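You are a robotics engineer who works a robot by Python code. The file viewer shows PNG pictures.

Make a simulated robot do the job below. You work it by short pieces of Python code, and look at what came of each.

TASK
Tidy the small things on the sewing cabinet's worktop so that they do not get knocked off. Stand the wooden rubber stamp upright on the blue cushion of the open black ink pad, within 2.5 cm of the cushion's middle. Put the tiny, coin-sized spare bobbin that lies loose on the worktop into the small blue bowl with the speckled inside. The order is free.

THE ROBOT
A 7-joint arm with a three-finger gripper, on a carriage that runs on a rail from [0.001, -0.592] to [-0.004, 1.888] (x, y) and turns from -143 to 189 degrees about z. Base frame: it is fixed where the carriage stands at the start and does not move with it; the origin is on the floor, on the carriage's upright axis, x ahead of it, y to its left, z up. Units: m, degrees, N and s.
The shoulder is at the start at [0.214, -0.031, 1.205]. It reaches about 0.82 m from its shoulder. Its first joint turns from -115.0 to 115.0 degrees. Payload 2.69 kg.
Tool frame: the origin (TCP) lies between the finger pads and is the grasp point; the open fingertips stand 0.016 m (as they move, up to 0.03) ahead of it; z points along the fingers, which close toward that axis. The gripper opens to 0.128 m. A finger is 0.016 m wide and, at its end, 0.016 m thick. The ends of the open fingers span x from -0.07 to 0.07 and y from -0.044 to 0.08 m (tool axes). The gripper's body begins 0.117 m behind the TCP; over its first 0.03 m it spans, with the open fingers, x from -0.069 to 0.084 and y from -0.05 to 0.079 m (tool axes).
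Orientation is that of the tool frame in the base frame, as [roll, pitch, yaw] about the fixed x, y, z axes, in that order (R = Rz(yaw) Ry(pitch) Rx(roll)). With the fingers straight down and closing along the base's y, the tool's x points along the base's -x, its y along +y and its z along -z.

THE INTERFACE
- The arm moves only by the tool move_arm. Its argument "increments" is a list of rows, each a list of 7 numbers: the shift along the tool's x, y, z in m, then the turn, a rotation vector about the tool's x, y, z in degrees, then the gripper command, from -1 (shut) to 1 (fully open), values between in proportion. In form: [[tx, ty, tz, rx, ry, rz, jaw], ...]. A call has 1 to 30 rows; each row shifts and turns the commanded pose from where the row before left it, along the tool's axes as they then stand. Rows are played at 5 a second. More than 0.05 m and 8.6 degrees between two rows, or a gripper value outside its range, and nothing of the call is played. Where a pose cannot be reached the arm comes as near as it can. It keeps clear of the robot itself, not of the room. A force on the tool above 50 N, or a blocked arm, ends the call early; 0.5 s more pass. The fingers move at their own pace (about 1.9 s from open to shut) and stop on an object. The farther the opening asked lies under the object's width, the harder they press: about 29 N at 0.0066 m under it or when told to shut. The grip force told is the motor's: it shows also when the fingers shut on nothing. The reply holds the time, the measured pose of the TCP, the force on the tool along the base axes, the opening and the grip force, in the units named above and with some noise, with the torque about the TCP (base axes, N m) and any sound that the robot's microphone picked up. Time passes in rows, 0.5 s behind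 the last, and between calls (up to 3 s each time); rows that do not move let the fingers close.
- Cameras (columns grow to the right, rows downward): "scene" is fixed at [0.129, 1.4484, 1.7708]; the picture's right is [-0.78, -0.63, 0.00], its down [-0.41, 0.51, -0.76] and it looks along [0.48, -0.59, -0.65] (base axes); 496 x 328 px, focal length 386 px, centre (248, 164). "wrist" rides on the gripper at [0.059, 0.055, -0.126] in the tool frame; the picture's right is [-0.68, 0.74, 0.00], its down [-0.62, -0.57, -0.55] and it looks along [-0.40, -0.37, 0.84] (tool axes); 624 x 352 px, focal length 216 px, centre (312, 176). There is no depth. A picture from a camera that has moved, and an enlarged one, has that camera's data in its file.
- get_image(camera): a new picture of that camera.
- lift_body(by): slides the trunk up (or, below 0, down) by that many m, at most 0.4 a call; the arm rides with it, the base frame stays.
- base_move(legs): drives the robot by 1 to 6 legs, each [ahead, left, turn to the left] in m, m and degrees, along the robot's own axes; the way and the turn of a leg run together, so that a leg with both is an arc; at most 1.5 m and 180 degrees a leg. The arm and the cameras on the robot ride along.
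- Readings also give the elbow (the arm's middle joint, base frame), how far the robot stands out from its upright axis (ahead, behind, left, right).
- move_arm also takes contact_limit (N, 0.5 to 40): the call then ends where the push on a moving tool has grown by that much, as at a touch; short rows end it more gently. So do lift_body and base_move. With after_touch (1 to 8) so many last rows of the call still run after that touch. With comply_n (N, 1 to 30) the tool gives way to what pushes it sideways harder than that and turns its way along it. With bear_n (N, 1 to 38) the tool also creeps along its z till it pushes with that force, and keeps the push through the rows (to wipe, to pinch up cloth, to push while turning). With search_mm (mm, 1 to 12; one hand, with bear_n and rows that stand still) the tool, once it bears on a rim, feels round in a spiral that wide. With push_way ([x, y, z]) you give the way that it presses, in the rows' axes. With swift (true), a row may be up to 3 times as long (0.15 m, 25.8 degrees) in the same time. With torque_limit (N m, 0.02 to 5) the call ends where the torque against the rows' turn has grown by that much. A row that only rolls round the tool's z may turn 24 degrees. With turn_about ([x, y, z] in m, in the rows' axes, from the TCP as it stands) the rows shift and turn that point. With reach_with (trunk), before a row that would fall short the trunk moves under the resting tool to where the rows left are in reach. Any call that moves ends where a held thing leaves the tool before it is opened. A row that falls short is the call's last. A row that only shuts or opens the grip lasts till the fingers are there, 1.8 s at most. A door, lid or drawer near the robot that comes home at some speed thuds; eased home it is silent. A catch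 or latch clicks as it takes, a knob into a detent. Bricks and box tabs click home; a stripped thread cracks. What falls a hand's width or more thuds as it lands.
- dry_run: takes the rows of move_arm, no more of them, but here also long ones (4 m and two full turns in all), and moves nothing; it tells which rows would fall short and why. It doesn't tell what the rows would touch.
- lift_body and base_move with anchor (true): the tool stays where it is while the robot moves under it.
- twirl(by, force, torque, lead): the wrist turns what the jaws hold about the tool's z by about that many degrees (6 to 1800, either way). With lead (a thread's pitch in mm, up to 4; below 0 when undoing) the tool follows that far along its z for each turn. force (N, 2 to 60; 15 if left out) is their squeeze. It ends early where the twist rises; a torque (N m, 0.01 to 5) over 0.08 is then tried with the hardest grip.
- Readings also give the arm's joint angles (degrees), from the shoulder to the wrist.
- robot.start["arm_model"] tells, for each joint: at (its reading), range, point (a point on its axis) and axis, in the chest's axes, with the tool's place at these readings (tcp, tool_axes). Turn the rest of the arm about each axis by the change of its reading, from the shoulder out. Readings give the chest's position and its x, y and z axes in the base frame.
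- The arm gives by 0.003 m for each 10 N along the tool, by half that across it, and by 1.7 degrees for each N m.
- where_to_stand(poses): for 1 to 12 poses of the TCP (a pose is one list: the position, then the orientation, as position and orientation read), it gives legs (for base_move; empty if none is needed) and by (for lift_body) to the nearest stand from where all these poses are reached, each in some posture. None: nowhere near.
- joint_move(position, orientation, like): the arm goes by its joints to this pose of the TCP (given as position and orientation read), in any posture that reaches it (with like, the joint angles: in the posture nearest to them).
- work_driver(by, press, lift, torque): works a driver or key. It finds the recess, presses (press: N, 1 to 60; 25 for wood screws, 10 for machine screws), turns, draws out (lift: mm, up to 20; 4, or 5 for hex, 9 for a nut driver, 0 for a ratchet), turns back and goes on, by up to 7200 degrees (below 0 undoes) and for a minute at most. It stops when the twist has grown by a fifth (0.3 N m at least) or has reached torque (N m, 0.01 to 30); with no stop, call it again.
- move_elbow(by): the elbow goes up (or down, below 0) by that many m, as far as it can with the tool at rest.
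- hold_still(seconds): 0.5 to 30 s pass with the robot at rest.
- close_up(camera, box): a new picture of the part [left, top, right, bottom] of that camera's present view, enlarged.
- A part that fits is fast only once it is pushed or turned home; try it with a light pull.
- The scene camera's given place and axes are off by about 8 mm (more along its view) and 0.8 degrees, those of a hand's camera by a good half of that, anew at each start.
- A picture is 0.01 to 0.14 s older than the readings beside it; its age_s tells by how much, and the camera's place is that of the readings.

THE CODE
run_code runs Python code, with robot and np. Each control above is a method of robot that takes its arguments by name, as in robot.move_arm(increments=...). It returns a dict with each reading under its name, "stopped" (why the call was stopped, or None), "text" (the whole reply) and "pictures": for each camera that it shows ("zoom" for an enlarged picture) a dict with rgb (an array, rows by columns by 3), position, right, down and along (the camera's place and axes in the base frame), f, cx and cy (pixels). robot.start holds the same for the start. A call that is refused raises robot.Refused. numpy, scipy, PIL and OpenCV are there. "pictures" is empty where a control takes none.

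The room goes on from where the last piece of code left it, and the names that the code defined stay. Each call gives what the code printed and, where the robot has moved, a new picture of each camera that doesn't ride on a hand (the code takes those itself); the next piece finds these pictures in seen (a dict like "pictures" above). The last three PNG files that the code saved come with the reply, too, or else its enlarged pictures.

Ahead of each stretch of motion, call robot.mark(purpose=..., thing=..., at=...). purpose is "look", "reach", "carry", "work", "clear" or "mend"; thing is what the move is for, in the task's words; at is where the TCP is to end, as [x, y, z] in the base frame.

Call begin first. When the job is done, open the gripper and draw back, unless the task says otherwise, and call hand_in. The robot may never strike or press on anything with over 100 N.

Request:
begin()

```text
The code runs in /workdir/runs/start0.
time: 0.0
position: [0.5729, 0.0207, 1.1158]
orientation: [-179.9, 0.0, -180.0]
ft_force: [-0.1, 0.4, -0.6]
ft_torque: [0.02, 0.03, 0.01]
width: 0.1282
finger_force: 0.1
joint angles: [11.3, -19.6, 22.3, 96.9, -19.8, 71.6, -11.5]
elbow: [0.3538, -0.0093, 1.4793]
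trunk travel left (down, up): [-0.842, 0.148]
robot x, y, heading: [0.0025, 0.001, 0.1]
stands out: [0.652, 0.218, 2.098, 0.802]
chest position: [0.0007, -0.0002, 1.2251]
chest axes: [[1.0, 0.0, 0.0], [0.0, 1.0, 0.0], [0.0, 0.0, 1.0]]
at 0 s; pictures: scene
```

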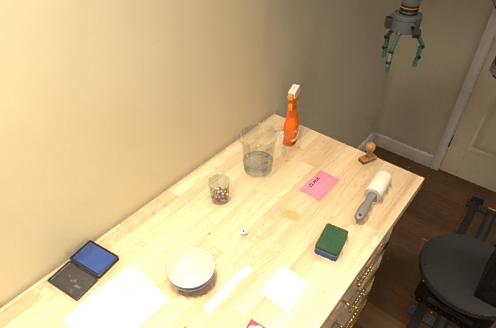

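```python
from PIL import Image
import json
print({k:(v if k not in('pictures',) else None) for k,v in robot.start.items()})
s=robot.get_image(camera='scene'); p=s['pictures']['scene']
print({k:v for k,v in p.items() if k!='rgb'})
Image.fromarray(p['rgb']).resize((1488,984),Image.LANCZOS).save('scene.png')
w=robot.get_image(camera='wrist'); q=w['pictures']['wrist']
print({k:v for k,v in q.items() if k!='rgb'})
Image.fromarray(q['rgb']).resize((1248,704),Image.LANCZOS).save('wrist.png')
S0=p;W0=q
```

```text
{'stopped': None, 'text': 'time: 0.0\nposition: [0.5729, 0.0207, 1.1158]\norientation: [-179.9, 0.0, -180.0]\nft_force: [-0.1, 0.4, -0.6]\nft_torque: [0.02, 0.03, 0.01]\nwidth: 0.1282\nfinger_force: 0.1\njoint angles: [11.3, -19.6, 22.3, 96.9, -19.8, 71.6, -11.5]\nelbow: [0.3538, -0.0093, 1.4793]\ntrunk travel left (down, up): [-0.842, 0.148]\nrobot x, y, heading: [0.0025, 0.001, 0.1]\nstands out: [0.652, 0.218, 2.098, 0.802]\nchest position: [0.0007, -0.0002, 1.2251]\nchest axes: [[1.0, 0.0, 0.0], [0.0, 1.0, 0.0], [0.0, 0.0, 1.0]]', 'time': 0.0, 'position': [0.5729, 0.0207, 1.1158], 'orientation': [-179.9, 0.0, -180.0], 'ft_force': [-0.1, 0.4, -0.6], 'ft_torque': [0.02, 0.03, 0.01], 'width': 0.1282, 'finger_force': 0.1, 'joint angles': [11.3, -19.6, 22.3, 96.9, -19.8, 71.6, -11.5], 'elbow': [0.3538, -0.0093, 1.4793], 'trunk travel left (down, up)': [-0.842, 0.148], 'robot x, y, heading': [0.0025, 0.001, 0.1], 'stands out': [0.652, 0.218, 2.098, 0.802], 'chest position': [0.0007, -0.0002, 1.2251], 'chest axes': [[1.0, 0.0, 0.0], [0.0, 1.0, 0.0], [0.0, 0.0, 1.0]], 'pictures': None, 'arm_model': {'at': [11.25, -19.6, 22.25, 96.86, -19.85, 71.63, -11.5], 'range': [[-112.0, 112.0], [-135.0, 135.0], [-18.0, 155.0], [2.0, 147.0], [-164.0, 164.0], [-164.0, 164.0], [-172.0,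 172.0]], 'point': [[0.06, 0.0, -0.1], [0.214, -0.0306, -0.02], [0.214, -0.0306, 0.0], [0.3537, -0.0101, 0.2525], [0.4351, 0.0018, 0.2469], [0.5721, 0.0219, 0.1698], [0.5721, 0.0219, 0.0998]], 'axis': [[0.0, 0.0, -1.0], [0.0, 0.0, -1.0], [-0.1452, 0.9894, 0.0], [-0.1452, 0.9894, 0.0], [0.8644, 0.1269, -0.4865], [0.1726, 0.8486, -0.5002], [0.0001, 0.0, -1.0]], 'slides': [False, False, False, False, False, False, False], 'tcp': [0.5722, 0.0219, -0.1102], 'tool_axes': [[-1.0, 0.0, -0.0001], [0.0, 1.0, 0.0], [0.0001, 0.0, -1.0]]}}
{'position': array([0.129 , 1.4484, 1.7708]), 'right': array([-0.7791, -0.6269,  0.    ]), 'down': array([-0.4077,  0.5066, -0.7597]), 'along': array([ 0.4763, -0.5918, -0.6503]), 'f': 385.8, 'cx': 248.0, 'cy': 164.0, 'age_s': 0.089}
{'position': array([0.5123, 0.0763, 1.2421]), 'right': array([0.6763, 0.7366, 0.0009]), 'down': array([ 0.6156, -0.5661,  0.5482]), 'along': array([ 0.4043, -0.3702, -0.8364]), 'f': 216.5, 'cx': 312.0, 'cy': 176.0, 'age_s': 0.045}
at 0 s; pictures: scene.png, wrist.png
```

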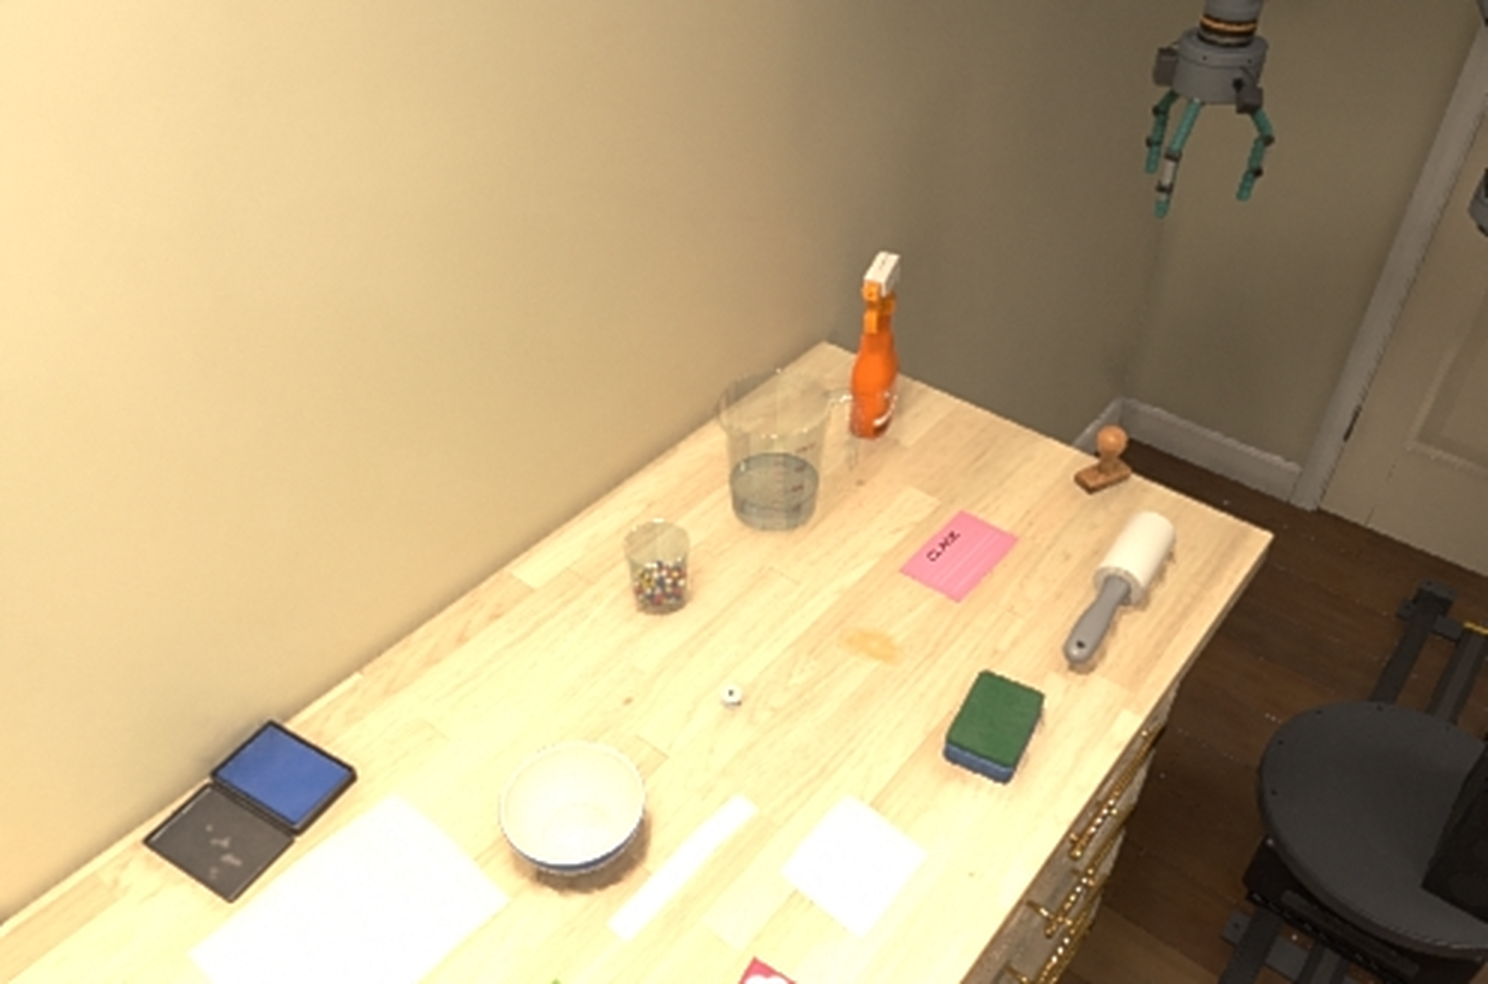

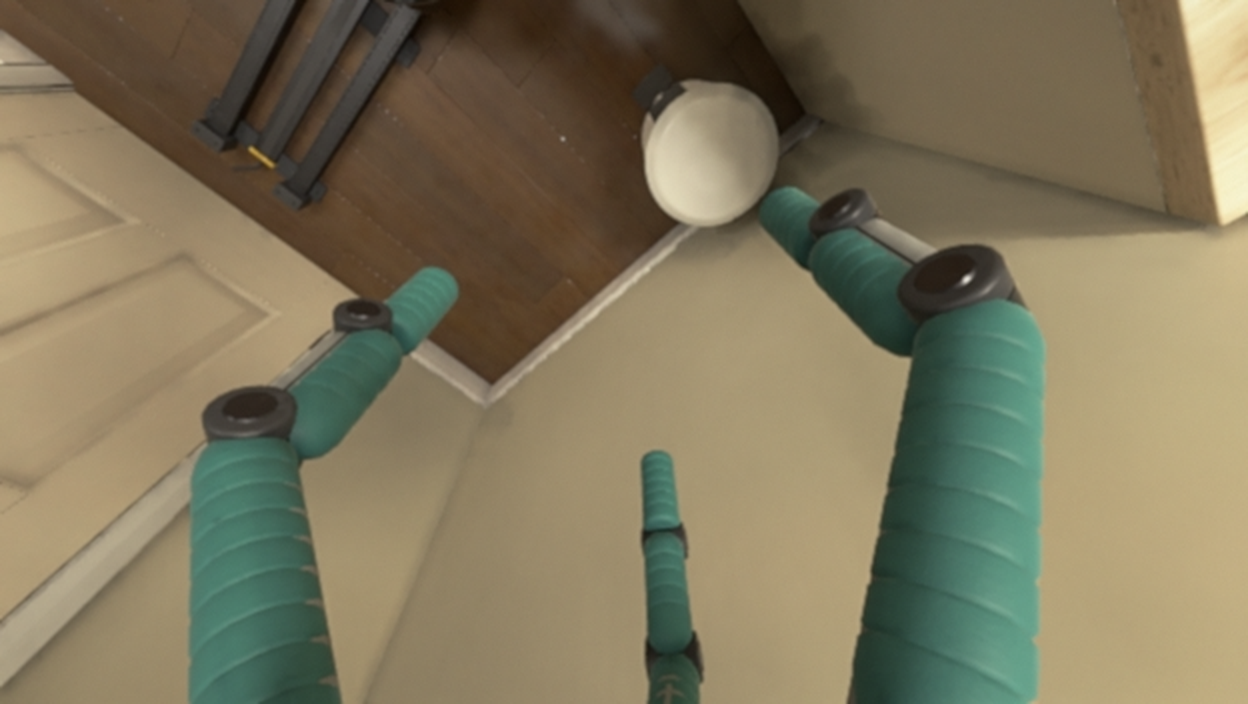

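```python
def zoom(cam,box,name=None):
    r=robot.close_up(camera=cam,box=box); z=r['pictures']['zoom']
    if name: Image.fromarray(z['rgb']).save(name)
    return z
Zs=zoom('scene',[340,130,400,176]);Zb=zoom('scene',[214,210,274,256]);Zp=zoom('scene',[40,232,130,308]);Zo=zoom('scene',[150,235,240,305])
for z in (Zs,Zb,Zp,Zo): print(z['rgb'].shape,{k:v for k,v in z.items() if k!='rgb'})
def up(z,k=2): return Image.fromarray(z['rgb']).resize((z['rgb'].shape[1]*k,z['rgb'].shape[0]*k),Image.LANCZOS)
up(Zs).save('a.png');up(Zb).save('b.png');up(Zp).save('c.png')
```

```text
(328, 496, 3) {'position': array([0.129 , 1.4484, 1.7708]), 'right': array([-0.7791, -0.6269,  0.    ]), 'down': array([-0.4077,  0.5066, -0.7597]), 'along': array([ 0.4763, -0.5918, -0.6503]), 'f': 2751.2, 'cx': -621.9, 'cy': 242.4, 'age_s': 0.089}
(328, 496, 3) {'position': array([0.129 , 1.4484, 1.7708]), 'right': array([-0.7791, -0.6269,  0.    ]), 'down': array([-0.4077,  0.5066, -0.7597]), 'along': array([ 0.4763, -0.5918, -0.6503]), 'f': 2751.2, 'cx': 276.5, 'cy': -328.0, 'age_s': 0.089}
(328, 496, 3) {'position': array([0.129 , 1.4484, 1.7708]), 'right': array([-0.7791, -0.6269,  0.    ]), 'down': array([-0.4077,  0.5066, -0.7597]), 'along': array([ 0.4763, -0.5918, -0.6503]), 'f': 1665.2, 'cx': 951.5, 'cy': -293.5, 'age_s': 0.089}
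(328, 496, 3) {'position': array([0.129 , 1.4484, 1.7708]), 'right': array([-0.7791, -0.6269,  0.    ]), 'down': array([-0.4077,  0.5066, -0.7597]), 'along': array([ 0.4763, -0.5918, -0.6503]), 'f': 1808.0, 'cx': 496.3, 'cy': -332.7, 'age_s': 0.089}
at 0 s; pictures: a.png, b.png, c.png
```

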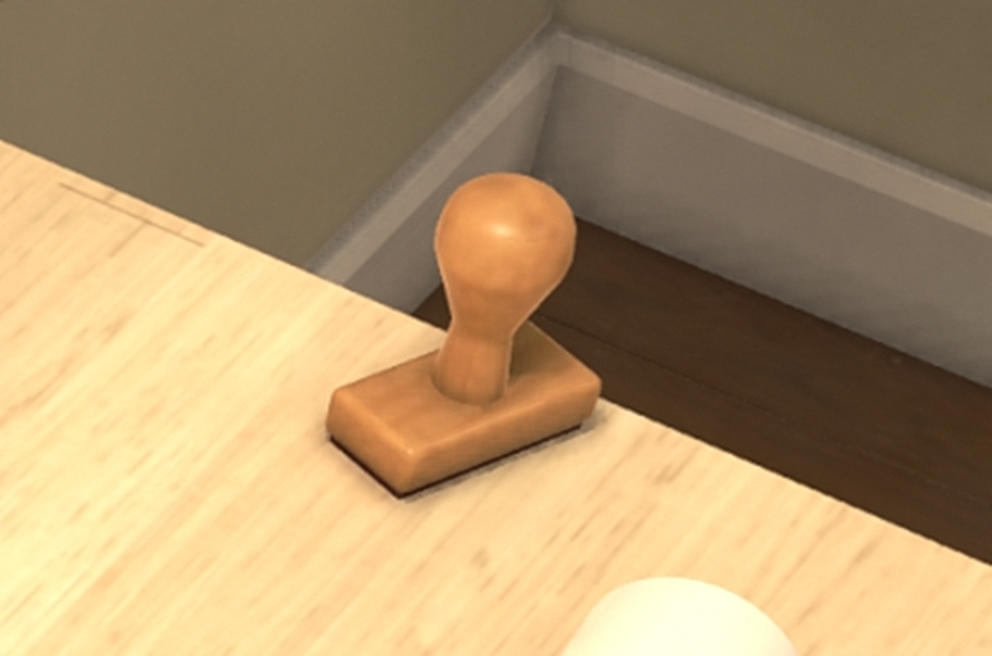

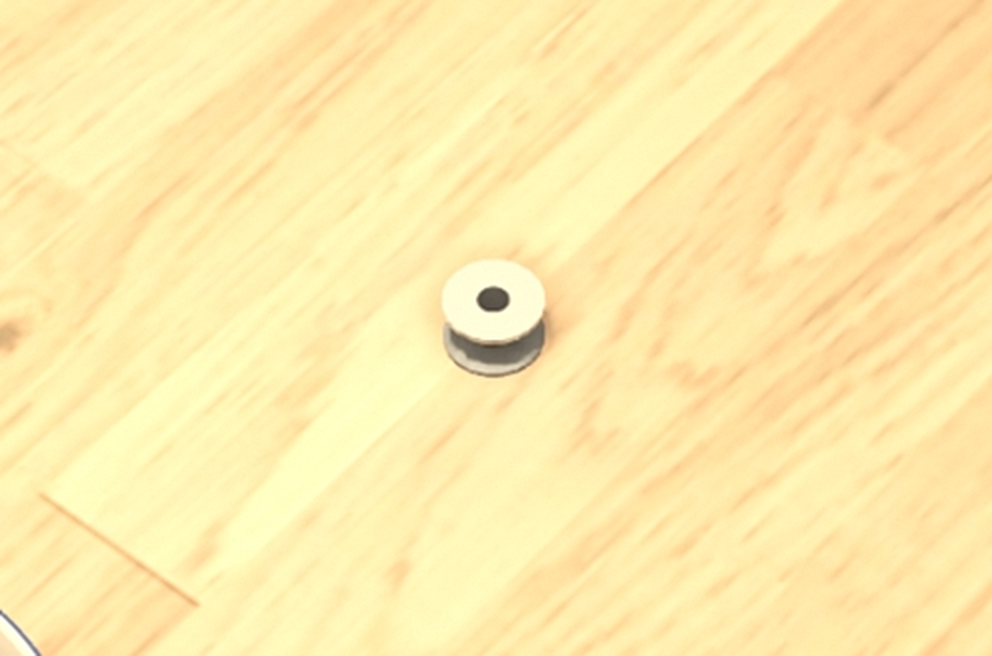

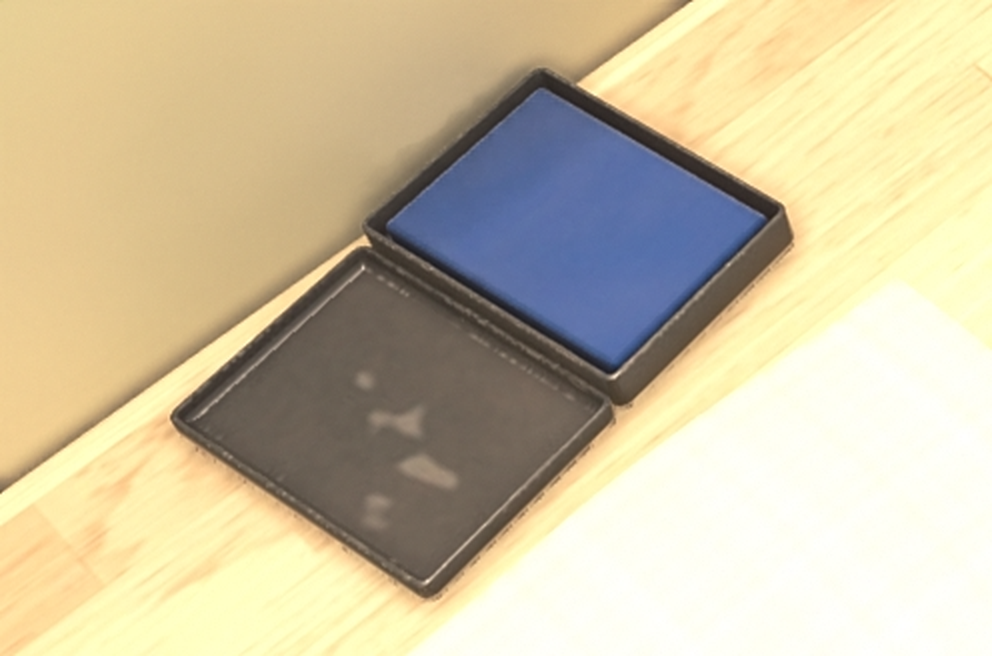

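```python
def ray(p,u,v):
    d=np.array(p['along'])+np.array(p['right'])*(u-p['cx'])/p['f']+np.array(p['down'])*(v-p['cy'])/p['f']
    return np.array(p['position']),d/np.linalg.norm(d)
def onz(p,u,v,z):
    o,d=ray(p,u,v); return o+d*(z-o[2])/d[2]
def proj(p,X):
    d=np.array(X)-p['position']; a=d@p['along']
    return np.array([p['cx']+p['f']*(d@p['right'])/a,p['cy']+p['f']*(d@p['down'])/a])
def tri(rs):
    A=np.zeros((3,3));b=np.zeros(3)
    for o,d in rs:
        M=np.eye(3)-np.outer(d,d);A+=M;b+=M@o
    X=np.linalg.solve(A,b)
    return X,[np.linalg.norm(np.cross(X-o,d)) for o,d in rs]
np.set_printoptions(precision=4,suppress=True)
print(tri([ray(S0,826/3,342/3),ray(W0,610,112.5)]))
Zc=zoom('scene',[250,95,310,135]);Zw=zoom('wrist',[504,0,624,130])
up(Zc).save('a.png');up(Zw).save('b.png');up(Zo).save('c.png')
print({k:v for k,v in Zw.items() if k!='rgb'})
```

```text
(array([0.8826, 0.342 , 0.9091]), [np.float64(0.01036082585833066), np.float64(0.01036082585833079)])
{'position': array([0.5123, 0.0763, 1.2421]), 'right': array([0.6763, 0.7366, 0.0009]), 'down': array([ 0.6156, -0.5661,  0.5482]), 'along': array([ 0.4043, -0.3702, -0.8364]), 'f': 586.2, 'cx': -220.8, 'cy': 476.6, 'age_s': 0.045}
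at 0 s; pictures: a.png, b.png, c.png
```

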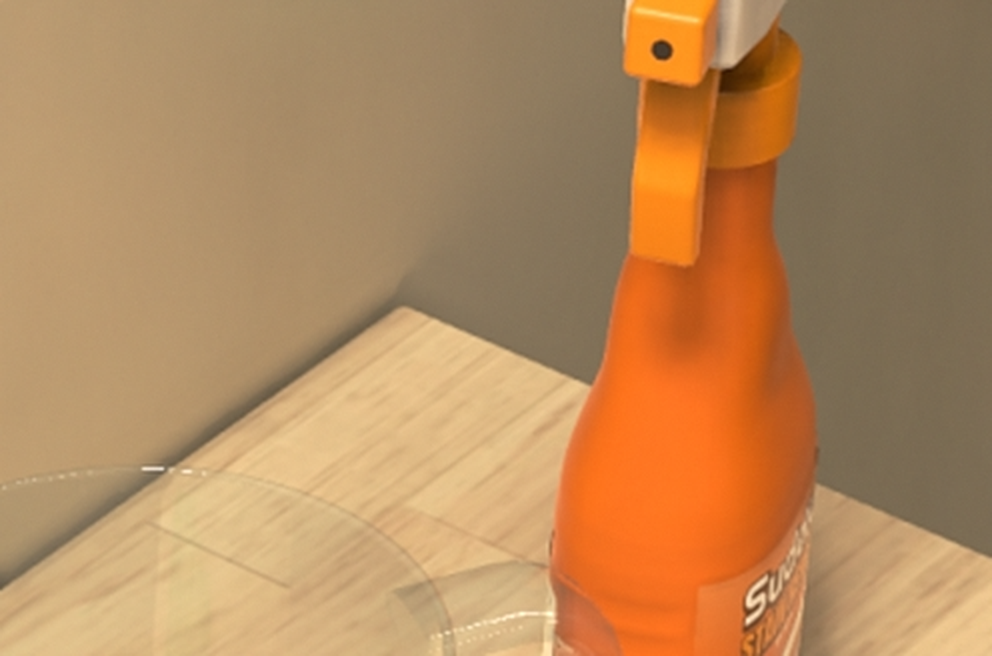

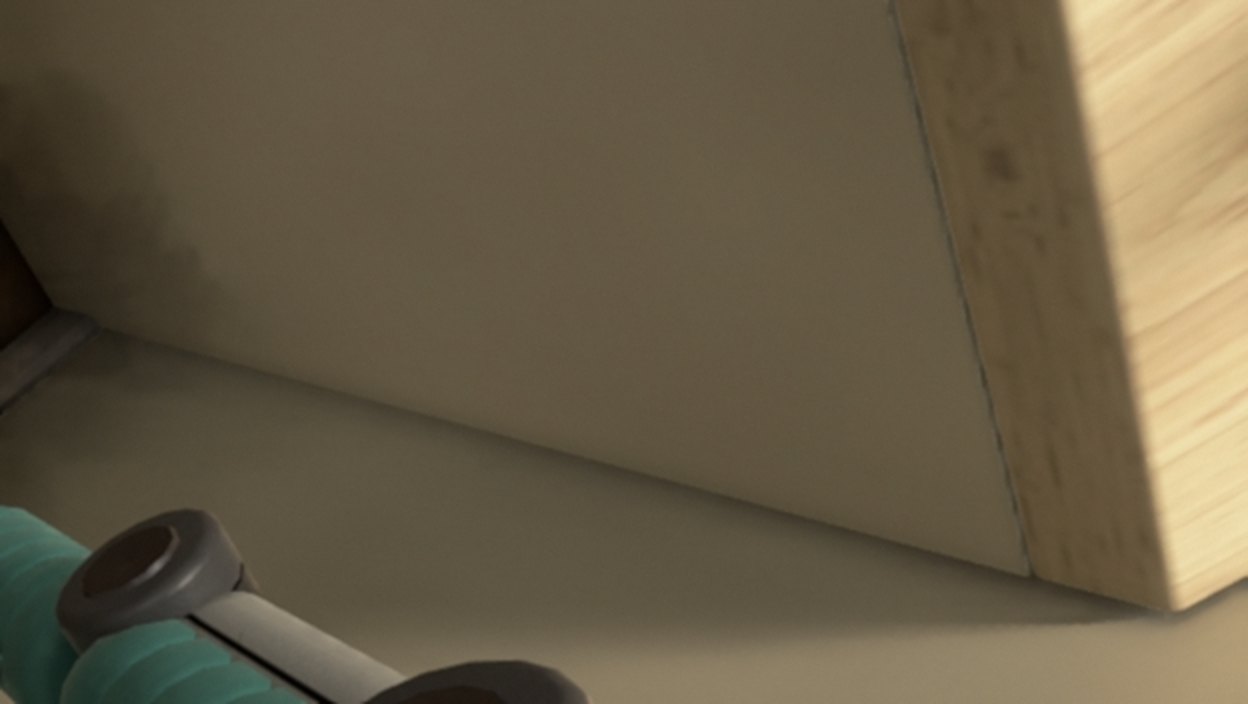

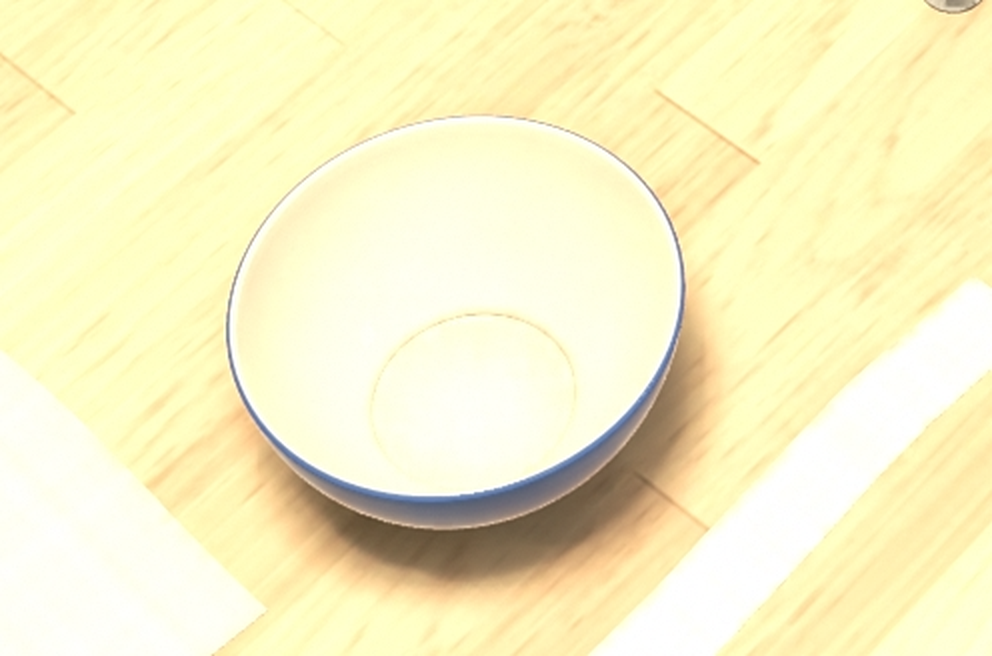

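```python
print(tri([ray(Zc,403/2,306/2),ray(Zw,1175/2,610/2)]))
for H in (0.88,0.90,0.92):
    print('H',H)
    for n,(p,u,v) in dict(stampc1=(Zs,402/2,497/2),stampc2=(Zs,330/2,440/2),stampc3=(Zs,582/2,428/2),bob=(Zb,494/2,337/2),pad=(Zp,577/2,240/2),bowl=(Zo,474/2,400/2),
       fr=(S0,1273/3,536/3),fr2=(S0,962/3,984/3),back=(S0,826/3,342/3),back2=(S0,0,925/3),spray=(S0,870/3,425/3),jug=(S0,773/3,505/3),glass=(S0,661/3,595/3),roller1=(S0,1150/3,545/3),roller2=(S0,1078/3,660/3),sponge=(S0,993/3,740/3)).items():
        print(n,onz(p,u,v,H))
Z1=zoom('scene',[160,262,222,302]);up(Z1).save('a.png')
Z2=zoom('scene',[130,280,330,328]);up(Z2).save('b.png')
Z3=zoom('scene',[365,0,445,80]);up(Z3).save('c.png')
```

```text
(array([0.8858, 0.3435, 0.9088]), [np.float64(0.00902267044422863), np.float64(0.009022670444228817)])
H 0.88
stampc1 [0.4601 0.3852 0.88  ]
stampc2 [0.4841 0.3763 0.88  ]
stampc3 [0.4368 0.3322 0.88  ]
bob [0.5941 0.8899 0.88  ]
pad [0.8566 1.2186 0.88  ]
bowl [0.6058 1.089  0.88  ]
fr [0.2663 0.3217 0.88  ]
fr2 [0.272  0.9958 0.88  ]
back [0.894  0.3154 0.88  ]
back2 [0.915  1.4491 0.88  ]
spray [0.7388 0.4356 0.88  ]
jug [0.7404 0.6347 0.88  ]
glass [0.7443 0.8258 0.88  ]
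roller1 [0.3687 0.4231 0.88  ]
roller2 [0.3542 0.6295 0.88  ]
sponge [0.3715 0.7712 0.88  ]
H 0.9
stampc1 [0.4527 0.409  0.9   ]
stampc2 [0.4762 0.4003 0.9   ]
stampc3 [0.4299 0.3572 0.9   ]
bob [0.5836 0.9025 0.9   ]
pad [0.8403 1.2238 0.9   ]
bowl [0.5951 1.0971 0.9   ]
fr [0.2632 0.347  0.9   ]
fr2 [0.2688 1.0059 0.9   ]
back [0.8769 0.3409 0.9   ]
back2 [0.8974 1.4491 0.9   ]
spray [0.7251 0.4583 0.9   ]
jug [0.7267 0.653  0.9   ]
glass [0.7305 0.8398 0.9   ]
roller1 [0.3633 0.4461 0.9   ]
roller2 [0.3492 0.6479 0.9   ]
sponge [0.366  0.7864 0.9   ]
H 0.92
stampc1 [0.4453 0.4329 0.92  ]
stampc2 [0.4682 0.4244 0.92  ]
stampc3 [0.423  0.3823 0.92  ]
bob [0.5732 0.915  0.92  ]
pad [0.8239 1.2289 0.92  ]
bowl [0.5844 1.1052 0.92  ]
fr [0.2602 0.3723 0.92  ]
fr2 [0.2656 1.0161 0.92  ]
back [0.8597 0.3663 0.92  ]
back2 [0.8797 1.449  0.92  ]
spray [0.7115 0.4811 0.92  ]
jug [0.713  0.6712 0.92  ]
glass [0.7167 0.8538 0.92  ]
roller1 [0.3579 0.4692 0.92  ]
roller2 [0.3441 0.6663 0.92  ]
sponge [0.3606 0.8016 0.92  ]
at 0 s; pictures: a.png, b.png, c.png
```

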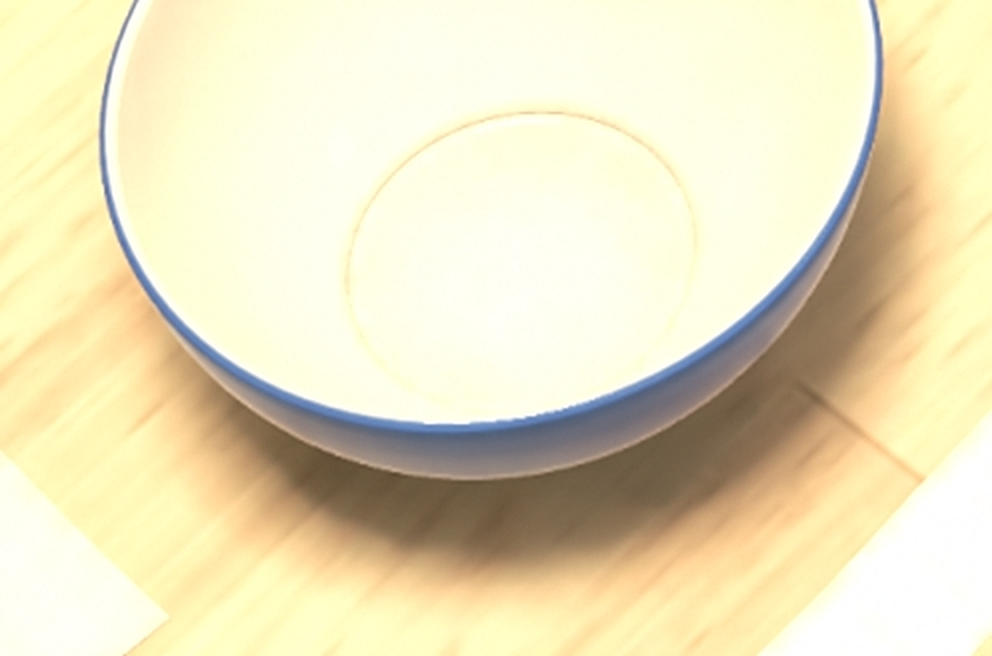

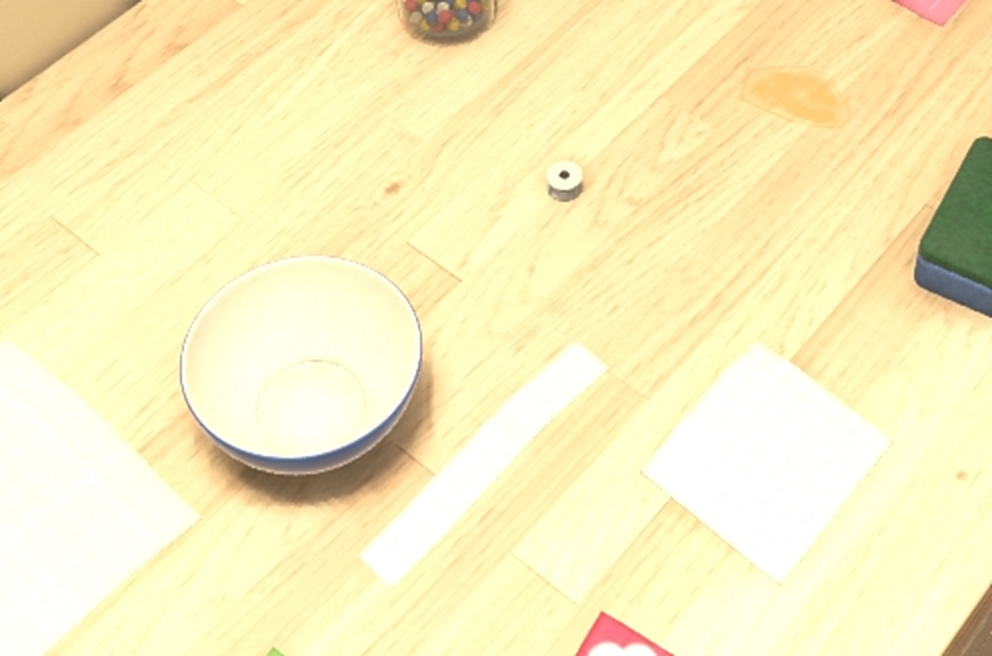

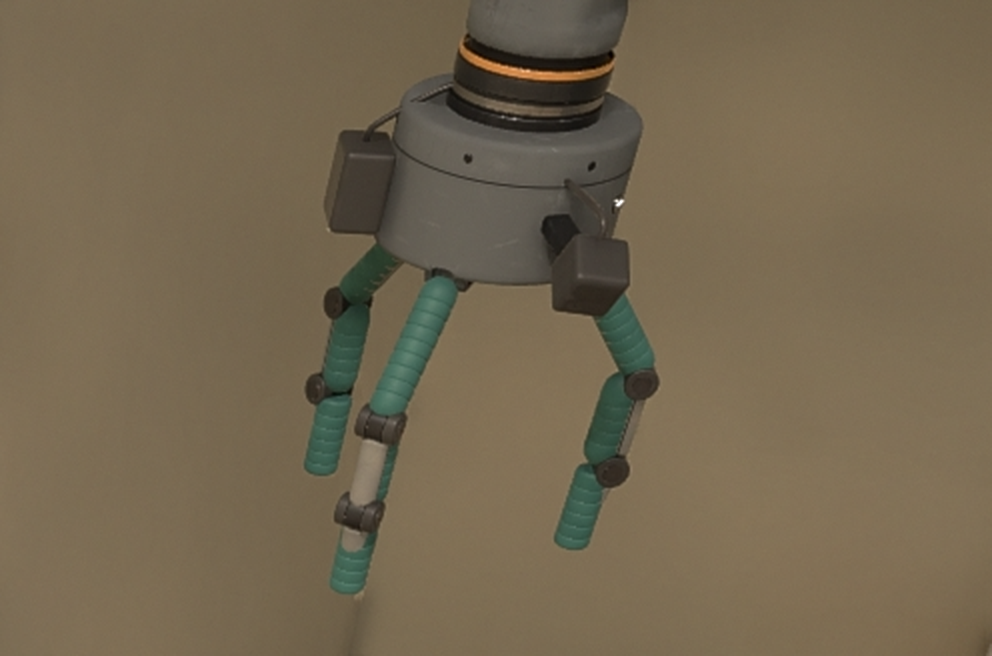

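```python
from scipy.spatial.transform import Rotation as Rot
H=0.90
cs=np.array([onz(Zp,u/2,v/2,H+0.012) for u,v in [(541,87),(770,219),(614,368),(385,224)]])
print(cs,cs.mean(0),[ (np.linalg.norm(cs[i]-cs[i-1]),np.degrees(np.arctan2(*(cs[i]-cs[i-1])[1::-1]))) for i in range(4)])
print('wall',onz(Zp,0,492/2,H),onz(Zp,694/2,0,H))
# vertical sizes
def height_over(p,xy,u,v):
    o,d=ray(p,u,v); X,e=tri([(o,d),(np.array([xy[0],xy[1],0.]),np.array([0,0,1.]))]); return X,e
c=onz(Zp,622/2,405/2,H);print('pad rim',height_over(Zp,c,616/2,378/2))
c1=onz(Zs,402/2,497/2,H);c2=onz(Zs,330/2,440/2,H);c3=onz(Zs,582/2,428/2,H)
mid=(c2+c3)/2;print('stamp mid',mid)
k,e=height_over(Zs,mid,506/2,240/2);print('knob',k,e,'dia',70/Zs['f']*((k-Zs['position'])@Zs['along']))
print('block top',height_over(Zs,c1,410/2,450/2))
b=onz(Zb,494/2,336/2,H);print('bob',b,height_over(Zb,b,493.5/2,299/2),52/Zb['f']*((b-Zb['position'])@Zb['along']))
P=np.array(robot.start['position']);R=Rot.from_euler('xyz',robot.start['orientation'],degrees=True).as_matrix()
for a in (90,210,330):
    t=P+R@np.array([0.072*np.cos(np.radians(a)),0.072*np.sin(np.radians(a)),0.016])
    print(a,t,proj(Z3,t)*2,proj(W0,t)*2)
def ori(yaw): return [180,0,180+yaw]
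for yaw in (0,45,90):
  print(yaw,robot.where_to_stand(poses=[[0.453,0.379,0.96]+ori(yaw),[0.453,0.379,1.10]+ori(yaw)])['text'])
  print(robot.where_to_stand(poses=[[0.83,1.224,0.97]+ori(yaw),[0.83,1.224,1.08]+ori(yaw)])['text'])
```

```text
[[0.8899 1.1996 0.912 ]
 [0.7907 1.1849 0.912 ]
 [0.7828 1.2467 0.912 ]
 [0.8817 1.2606 0.912 ]] [0.8363 1.223  0.912 ] [(np.float64(0.061471912364616896), np.float64(-82.34275324369493)), (np.float64(0.10034425955854863), np.float64(-171.56007283027057)), (np.float64(0.062281631816848544), np.float64(97.23848291673643)), (np.float64(0.09988128161033981), np.float64(7.980000108344067))]
wall [0.8958 1.3809 0.9   ] [0.8922 1.1431 0.9   ]
pad rim (array([0.779 , 1.2493, 0.9129]), [np.float64(0.0007261049093355388), np.float64(0.0007261049093355138)])
stamp mid [0.453  0.3788 0.9   ]
knob [0.4531 0.3788 0.9605] [np.float64(0.00011736392491321201), np.float64(0.00011736392491317885)] dia 0.033441190016143374
block top (array([0.4531, 0.4092, 0.9147]), [np.float64(0.0004547127895873164), np.float64(0.0004547127895873778)])
bob [0.5838 0.9023 0.9   ] (array([0.5838, 0.9023, 0.9115]), [np.float64(9.727539889755058e-06), np.float64(9.727539889880915e-06)]) 0.020906167470086095
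90 [0.5729 0.0927 1.0997] [308.3628 563.8579] [790.5566 194.4916]
210 [ 0.6353 -0.0153  1.0999] [280.957  446.6133] [657.1968 457.9781]
330 [ 0.5105 -0.0153  1.0999] [530.9845 519.051 ] [428.2202 274.6537]
0 legs: [[-0.0002, 0.0772, 0.0]]
by: 0.1
legs: None
by: None
45 legs: [[-0.0002, 0.0772, 0.0]]
by: 0.1
legs: None
by: None
90 legs: [[-0.0002, 0.0772, 0.0]]
by: 0.1
legs: None
by: None
at 0 s; pictures: scene
```

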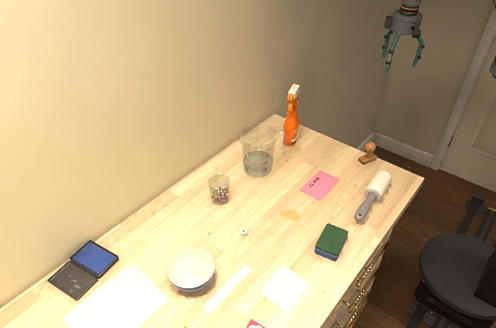

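```python
from scipy.optimize import least_squares
AM=robot.start['arm_model']
def fk(q,chest=np.array([0,0,1.2251]),head=0):
    T=np.eye(4);pts=[]
    for i in range(7):
        a=np.array(AM['axis'][i]);a=a/np.linalg.norm(a);pt=np.array(AM['point'][i])
        pts.append(T[:3,:3]@pt+T[:3,3])
        Ri=Rot.from_rotvec(a*np.radians(q[i]-AM['at'][i])).as_matrix()
        Ti=np.eye(4);Ti[:3,:3]=Ri;Ti[:3,3]=pt-Ri@pt;T=T@Ti
    Rh=Rot.from_euler('z',head,degrees=True).as_matrix()
    return chest+Rh@(T[:3,:3]@AM['tcp']+T[:3,3]),Rh@T[:3,:3]@np.array(AM['tool_axes']).T,chest+np.array(pts)@Rh.T
def ik(P,R,q0,chest,head=0):
    lo,hi=np.array(AM['range']).T
    def f(q):
        p,r,_=fk(q,chest,head)
        return np.r_[(p-P)*1000,Rot.from_matrix(r@R.T).as_rotvec()*300,(q-q0)*0.01]
    s=least_squares(f,np.clip(q0,lo+1e-3,hi-1e-3),bounds=(lo,hi));return s.x.round(1),np.linalg.norm(s.fun[:6]).round(2)
def Rt(az,tilt):
    a,t=np.radians([az,tilt]);h=np.array([np.cos(a),np.sin(a),0]);Z=np.array([0,0,1.])
    z=h*np.sin(t)-Z*np.cos(t);y=h*np.cos(t)+Z*np.sin(t);return np.c_[np.cross(y,z),y,z]
def eul(R): return Rot.from_matrix(R).as_euler('xyz',degrees=True)
def corr(p,e):
    # e: shift (cam axes, m), rotvec (cam axes, rad)
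    C=np.c_[p['right'],p['down'],p['along']];C2=C@Rot.from_rotvec(e[3:]).as_matrix()
    q=dict(p);q['position']=p['position']+C@e[:3];q['right'],q['down'],q['along']=C2.T;return q
P0=np.array([0.5729,0.0213,1.1153]);R0=Rt(90,0)
tips=[P0+R0@np.array([0.072*np.cos(np.radians(a)),0.072*np.sin(np.radians(a)),0.016]) for a in (90,210,330)]
tipobs=np.array([(347.5,585),(320,468),(571,541)])/2
def f(x):
    e=x[:6];ew=x[6:12];X=x[12:]
    r=[(proj(corr(Z3,e),t)-o)/1.0 for t,o in zip(tips,tipobs)]
    r+=[(proj(corr(Zc,e),X)-[403/2,306/2])/2,(proj(corr(Zw,ew),X)-[1175/2,610/2])/2]
    return np.r_[np.concatenate(r),e[:3]/0.006,e[3:]/0.009,ew[:3]/0.003,ew[3:]/0.005]
s=least_squares(f,np.r_[np.zeros(12),0.89,0.34,0.9]);ES=s.x[:6];print(s.x)
H=s.x[14]
Zs2=corr(Zs,ES)
c2=onz(Zs2,330/2,440/2,H);c3=onz(Zs2,582/2,428/2,H);mid=(c2+c3)/2
K,e=height_over(Zs2,mid,506/2,240/2);print('knob',K)
PAD=np.mean([onz(corr(Zp,ES),u/2,v/2,H+0.012) for u,v in [(541,87),(770,219),(614,368),(385,224)]],0);print('pad',PAD)
BOB=onz(corr(Zb,ES),494/2,336/2,H);print('bob',BOB)
q0=np.array(AM['at'])
for tilt in (30,35,40,45):
    Rg=Rt(64,tilt)
    print(tilt,'pre',ik(K-0.11*Rg[:,2],Rg,q0,np.array([0,0,1.2251])),'g',ik(K,Rg,q0,np.array([0,0,1.2251])))
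    qg=ik(K+[0,0,.1],Rg,q0,np.array([0,0,1.2251]))[0]
    for yb,hd in ((1.0,0),(1.1,-30),(1.15,-35)):
        print('   ',yb,hd,ik(PAD+[0,0,0.06],Rt(8,tilt),qg,np.array([0,yb,1.2251]),hd),ik(BOB+[0,0,0.03],Rt(8,0),qg,np.array([0,yb,1.2251]),hd))
```

```text
[-0.0026 -0.0013  0.      0.0049 -0.0093 -0.0029 -0.0003 -0.0006  0.0002
  0.0005 -0.0005 -0.0008  0.899   0.3482  0.9076]
knob [0.4693 0.3852 0.9677]
pad [0.8445 1.2296 0.9196]
bob [0.5949 0.908  0.9076]
30 pre (array([ 13.5, -68.7,  21.9, 123.8,  42.1,   7.3,  36.9]), np.float64(0.01)) g (array([ 29.2, -87.2,  49.2,  97.8,  42.3,   5.1,  40. ]), np.float64(0.01))
    1.0 0 (array([-16.3,  -2.3,  78. ,  27.4, -21.3,  52.7,  90.5]), np.float64(0.04)) (array([ 18.9, -12.8,  47. , 100.6,  -9.7,  37.6,  66.2]), np.float64(0.0))
    1.1 -30 (array([-30. , -18.2,  65.7,  59.5, 164. , -26.5, -53.8]), np.float64(31.55)) (array([  0.5, -19.1,  50.8,  91.2, -11.5,  44.2,  59.1]), np.float64(0.0))
    1.15 -35 (array([-36.3,  -9.1,  70.2,  45. , -12.5,  40.5,  83.3]), np.float64(0.01)) (array([ -0.8, -18.2,  53.4,  84.9, -12.7,  48.5,  53.3]), np.float64(0.01))
35 pre (array([  45.6, -101.5,   32.9,  108.5,   48.3,    7.1,   31.6]), np.float64(0.01)) g (array([  49. , -105.7,   55.8,   85.7,   46.7,    6.4,   34.3]), np.float64(0.01))
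    1.0 0 (array([ -6.7, -15.9,  68.6,  53.3, 164. , -28.3, -49.6]), np.float64(9.97)) (array([ 34.6, -34.2,  49.3,  94.8, -10.8,  41.7,  70.8]), np.float64(0.0))
    1.1 -30 (array([-27.1, -20.9,  66.2,  59.2, 164. , -22.9, -55.5]), np.float64(12.62)) (array([ 14.3, -37.3,  53.5,  84.5, -12.8,  48.8,  62.3]), np.float64(0.01))
    1.15 -35 (array([-25.9, -24.1,  65.1,  62.2, 164. , -19.8, -59.3]), np.float64(15.95)) (array([ 11.7, -34.7,  56. ,  78.8, -13.9,  52.7,  56.1]), np.float64(0.01))
40 pre (array([  75.4, -125.6,   42.7,   94. ,   62.6,   11.2,   11.5]), np.float64(0.02)) g (array([  68. , -121.7,   62.7,   73.4,   54.3,    9.2,   23.4]), np.float64(0.01))
    1.0 0 (array([-24.5,   7.7,  66.5,  60.9, 160.4, -16.3, -56.1]), np.float64(0.02)) (array([-25.6,  47.7,  52.1,  88. , -12.1,  46.4,  47.8]), np.float64(0.01))
    1.1 -30 (array([-40.9,  -2. ,  63.7,  67.3, 163.6, -11. , -64.6]), np.float64(0.02)) (array([-41.6,  38. ,  53.7,  84.2, -12.9,  49.1,  42.7]), np.float64(0.01))
    1.15 -35 (array([-29. , -18.9,  63.9,  66.9, 164. , -11.3, -64.8]), np.float64(0.06)) (array([-39.9,  34.4,  55.9,  78.9, -13.9,  52.7,  38.5]), np.float64(0.01))
45 pre (array([ 13.4, -65.5,  25.3, 147. , 154.8,  43.6, -98.7]), np.float64(0.02)) g (array([  85.4, -135. ,   69.1,   62.7,   65. ,   12.6,    8.7]), np.float64(0.02))
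    1.0 0 (array([-37.3,  24.2,  66.8,  64.7, 136.8,  -5.8, -40.4]), np.float64(0.01)) (array([  9.7,  -4.6,  44.1, 114.1, 164. , -20.1, -78.1]), np.float64(46.67))
    1.1 -30 (array([-58.3,  21.1,  64. ,  71.5, 133.8,   0.9, -44.8]), np.float64(0.01)) (array([-13.4,  -5. ,  46.2, 109.3, 164. , -22.4, -83.8]), np.float64(54.04))
    1.15 -35 (array([-56.3,  17.6,  62.6,  75.1, 129.7,   4.6, -45.1]), np.float64(0.01)) (array([-14.2,  -5.2,  47.7, 105.8, 164. , -23.9, -87.3]), np.float64(59.53))
at 0 s; pictures: none, as the robot has not moved
```

```python
from scipy.spatial.transform import Slerp
from scipy.interpolate import PchipInterpolator
CUR=dict(P=P0.copy(),R=R0.copy(),w=0.128)
def jaw(w): return float(np.clip(2*w/0.128-1,-1,1))
def to_rows(poses,P=None,R=None):
    P=CUR['P'] if P is None else P;R=CUR['R'] if R is None else R;rows=[]
    for p,r,w in poses:
        rows.append([*map(float,R.T@(p-P)),*map(float,Rot.from_matrix(R.T@r).as_rotvec(degrees=True)),jaw(w)]);P,R=p,r
    return rows
def bez(ctrl,t):
    c=np.array(ctrl,float)
    while len(c)>1:c=c[:-1]*(1-t)+c[1:]*t
    return c[0]
def path(ctrl,R1,w,n,P=None,R=None,r0=0,r1=1,w0=None,wat=0):
    P=CUR['P'] if P is None else P;R=CUR['R'] if R is None else R
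    pts=np.array([bez([P]+list(ctrl),t) for t in np.linspace(0,1,200)])
    L=np.r_[0,np.cumsum(np.linalg.norm(np.diff(pts,axis=0),axis=1))]+np.arange(200)*1e-12
    sl=Slerp([0,1],Rot.from_matrix([R,R1]));out=[]
    for i in range(1,n+1):
        t=i/n;s=0.35*t+0.65*(3*t*t-2*t**3)
        p=np.array([np.interp(s*L[-1],L,pts[:,k]) for k in range(3)])
        out.append((p,sl(float(np.clip((s-r0)/(r1-r0),0,1))).as_matrix(),w if s>=wat else (CUR['w'] if w0 is None else w0)))
    return out
def chk(rows):
    a=np.array(rows);return len(rows),np.linalg.norm(a[:,:3],axis=1).max().round(4),np.linalg.norm(a[:,3:6],axis=1).max().round(2)
def play(poses,**kw):
    rows=to_rows(poses);print(chk(rows))
    r=robot.move_arm(increments=rows,**kw)
    CUR['P'],CUR['R'],CUR['w']=poses[-1]
    print('aim',CUR['P'],eul(CUR['R']));print(r['text'])
    if r['stopped']: sync(r)
    return r
def sync(r):
    CUR['P']=np.array(r['position']);CUR['R']=Rot.from_euler('xyz',r['orientation'],degrees=True).as_matrix()
Rg=Rt(80,33)
PRE=K-0.10*Rg[:,2]
ps=path([P0+[-0.03,0.12,0.0],PRE-0.07*Rg[:,2],PRE],Rg,0.072,13)
print(chk(to_rows(ps)))
more=[(K-0.01*Rg[:,2],Rg,0.072),(K-0.01*Rg[:,2]+[0,0.02,0.11],Rg,0.072)]
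print(robot.dry_run(increments=to_rows(ps+more))['text'])
q=q0
for p,r,w in ps+more:
    q,e=ik(p,r,q,np.array([0,0,1.2251]));print(p,q,e)
F0=[zoom('wrist',b) for b in ([355,80,445,140],[285,215,375,275],[165,122,255,182])]
for z,n in zip(F0,'abc'): up(z).save(n+'.png')
```

```text
(13, np.float64(0.0352), np.float64(3.51))
every row is in reach
[0.5695 0.034  1.1153] [ 10.8 -20.   21.7  97.6 -18.2  71.  -10.8] 0.0
[0.5639 0.053  1.1152] [ 10.1 -20.8  20.8  99.3 -15.6  69.4  -9.3] 0.0
[0.5559 0.0771 1.1148] [  9.2 -21.8  19.5 101.7 -12.1  67.1  -7.5] 0.0
[0.5456 0.105  1.114 ] [  8.1 -23.   18.  104.8  -7.7  64.   -5.4] 0.0
[0.5335 0.1354 1.1126] [  6.8 -24.4  16.4 108.3  -2.6  60.   -3.2] 0.0
[0.5201 0.1672 1.1102] [  5.4 -26.   14.9 112.2   3.3  55.1  -1.2] 0.0
[0.5061 0.1994 1.1066] [  3.9 -27.8  13.8 116.2  10.1  49.6   0.2] 0.0
[0.4924 0.2308 1.1014] [  2.4 -30.   13.4 120.   18.   43.5   0.6] 0.0
[0.4799 0.2602 1.0944] [  1.4 -32.7  13.8 123.3  27.5  37.2  -0.8] 0.0
[0.4696 0.2865 1.0853] [  1.4 -36.5  15.3 125.7  39.   31.2  -4.9] 0.0
[0.4626 0.3082 1.074 ] [  3.2 -42.   18.2 126.6  52.7  26.2 -12.1] 0.0
[0.4596 0.3234 1.0618] [  6.9 -49.   22.  125.7  66.4  23.1 -20.9] 0.0
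[0.4598 0.3316 1.0516] [ 10.9 -54.8  25.5 123.9  76.   21.9 -28. ] 0.0
[0.4683 0.3799 0.9761] [ 19.6 -69.9  45.3 107.5  93.4  18.2 -38.4] 0.0
[0.4683 0.3999 1.0861] [ -2.3 -45.   24.4 114.1  47.9  24.7   3.3] 0.01
at 0 s; pictures: scene, a.png, b.png, c.png
```

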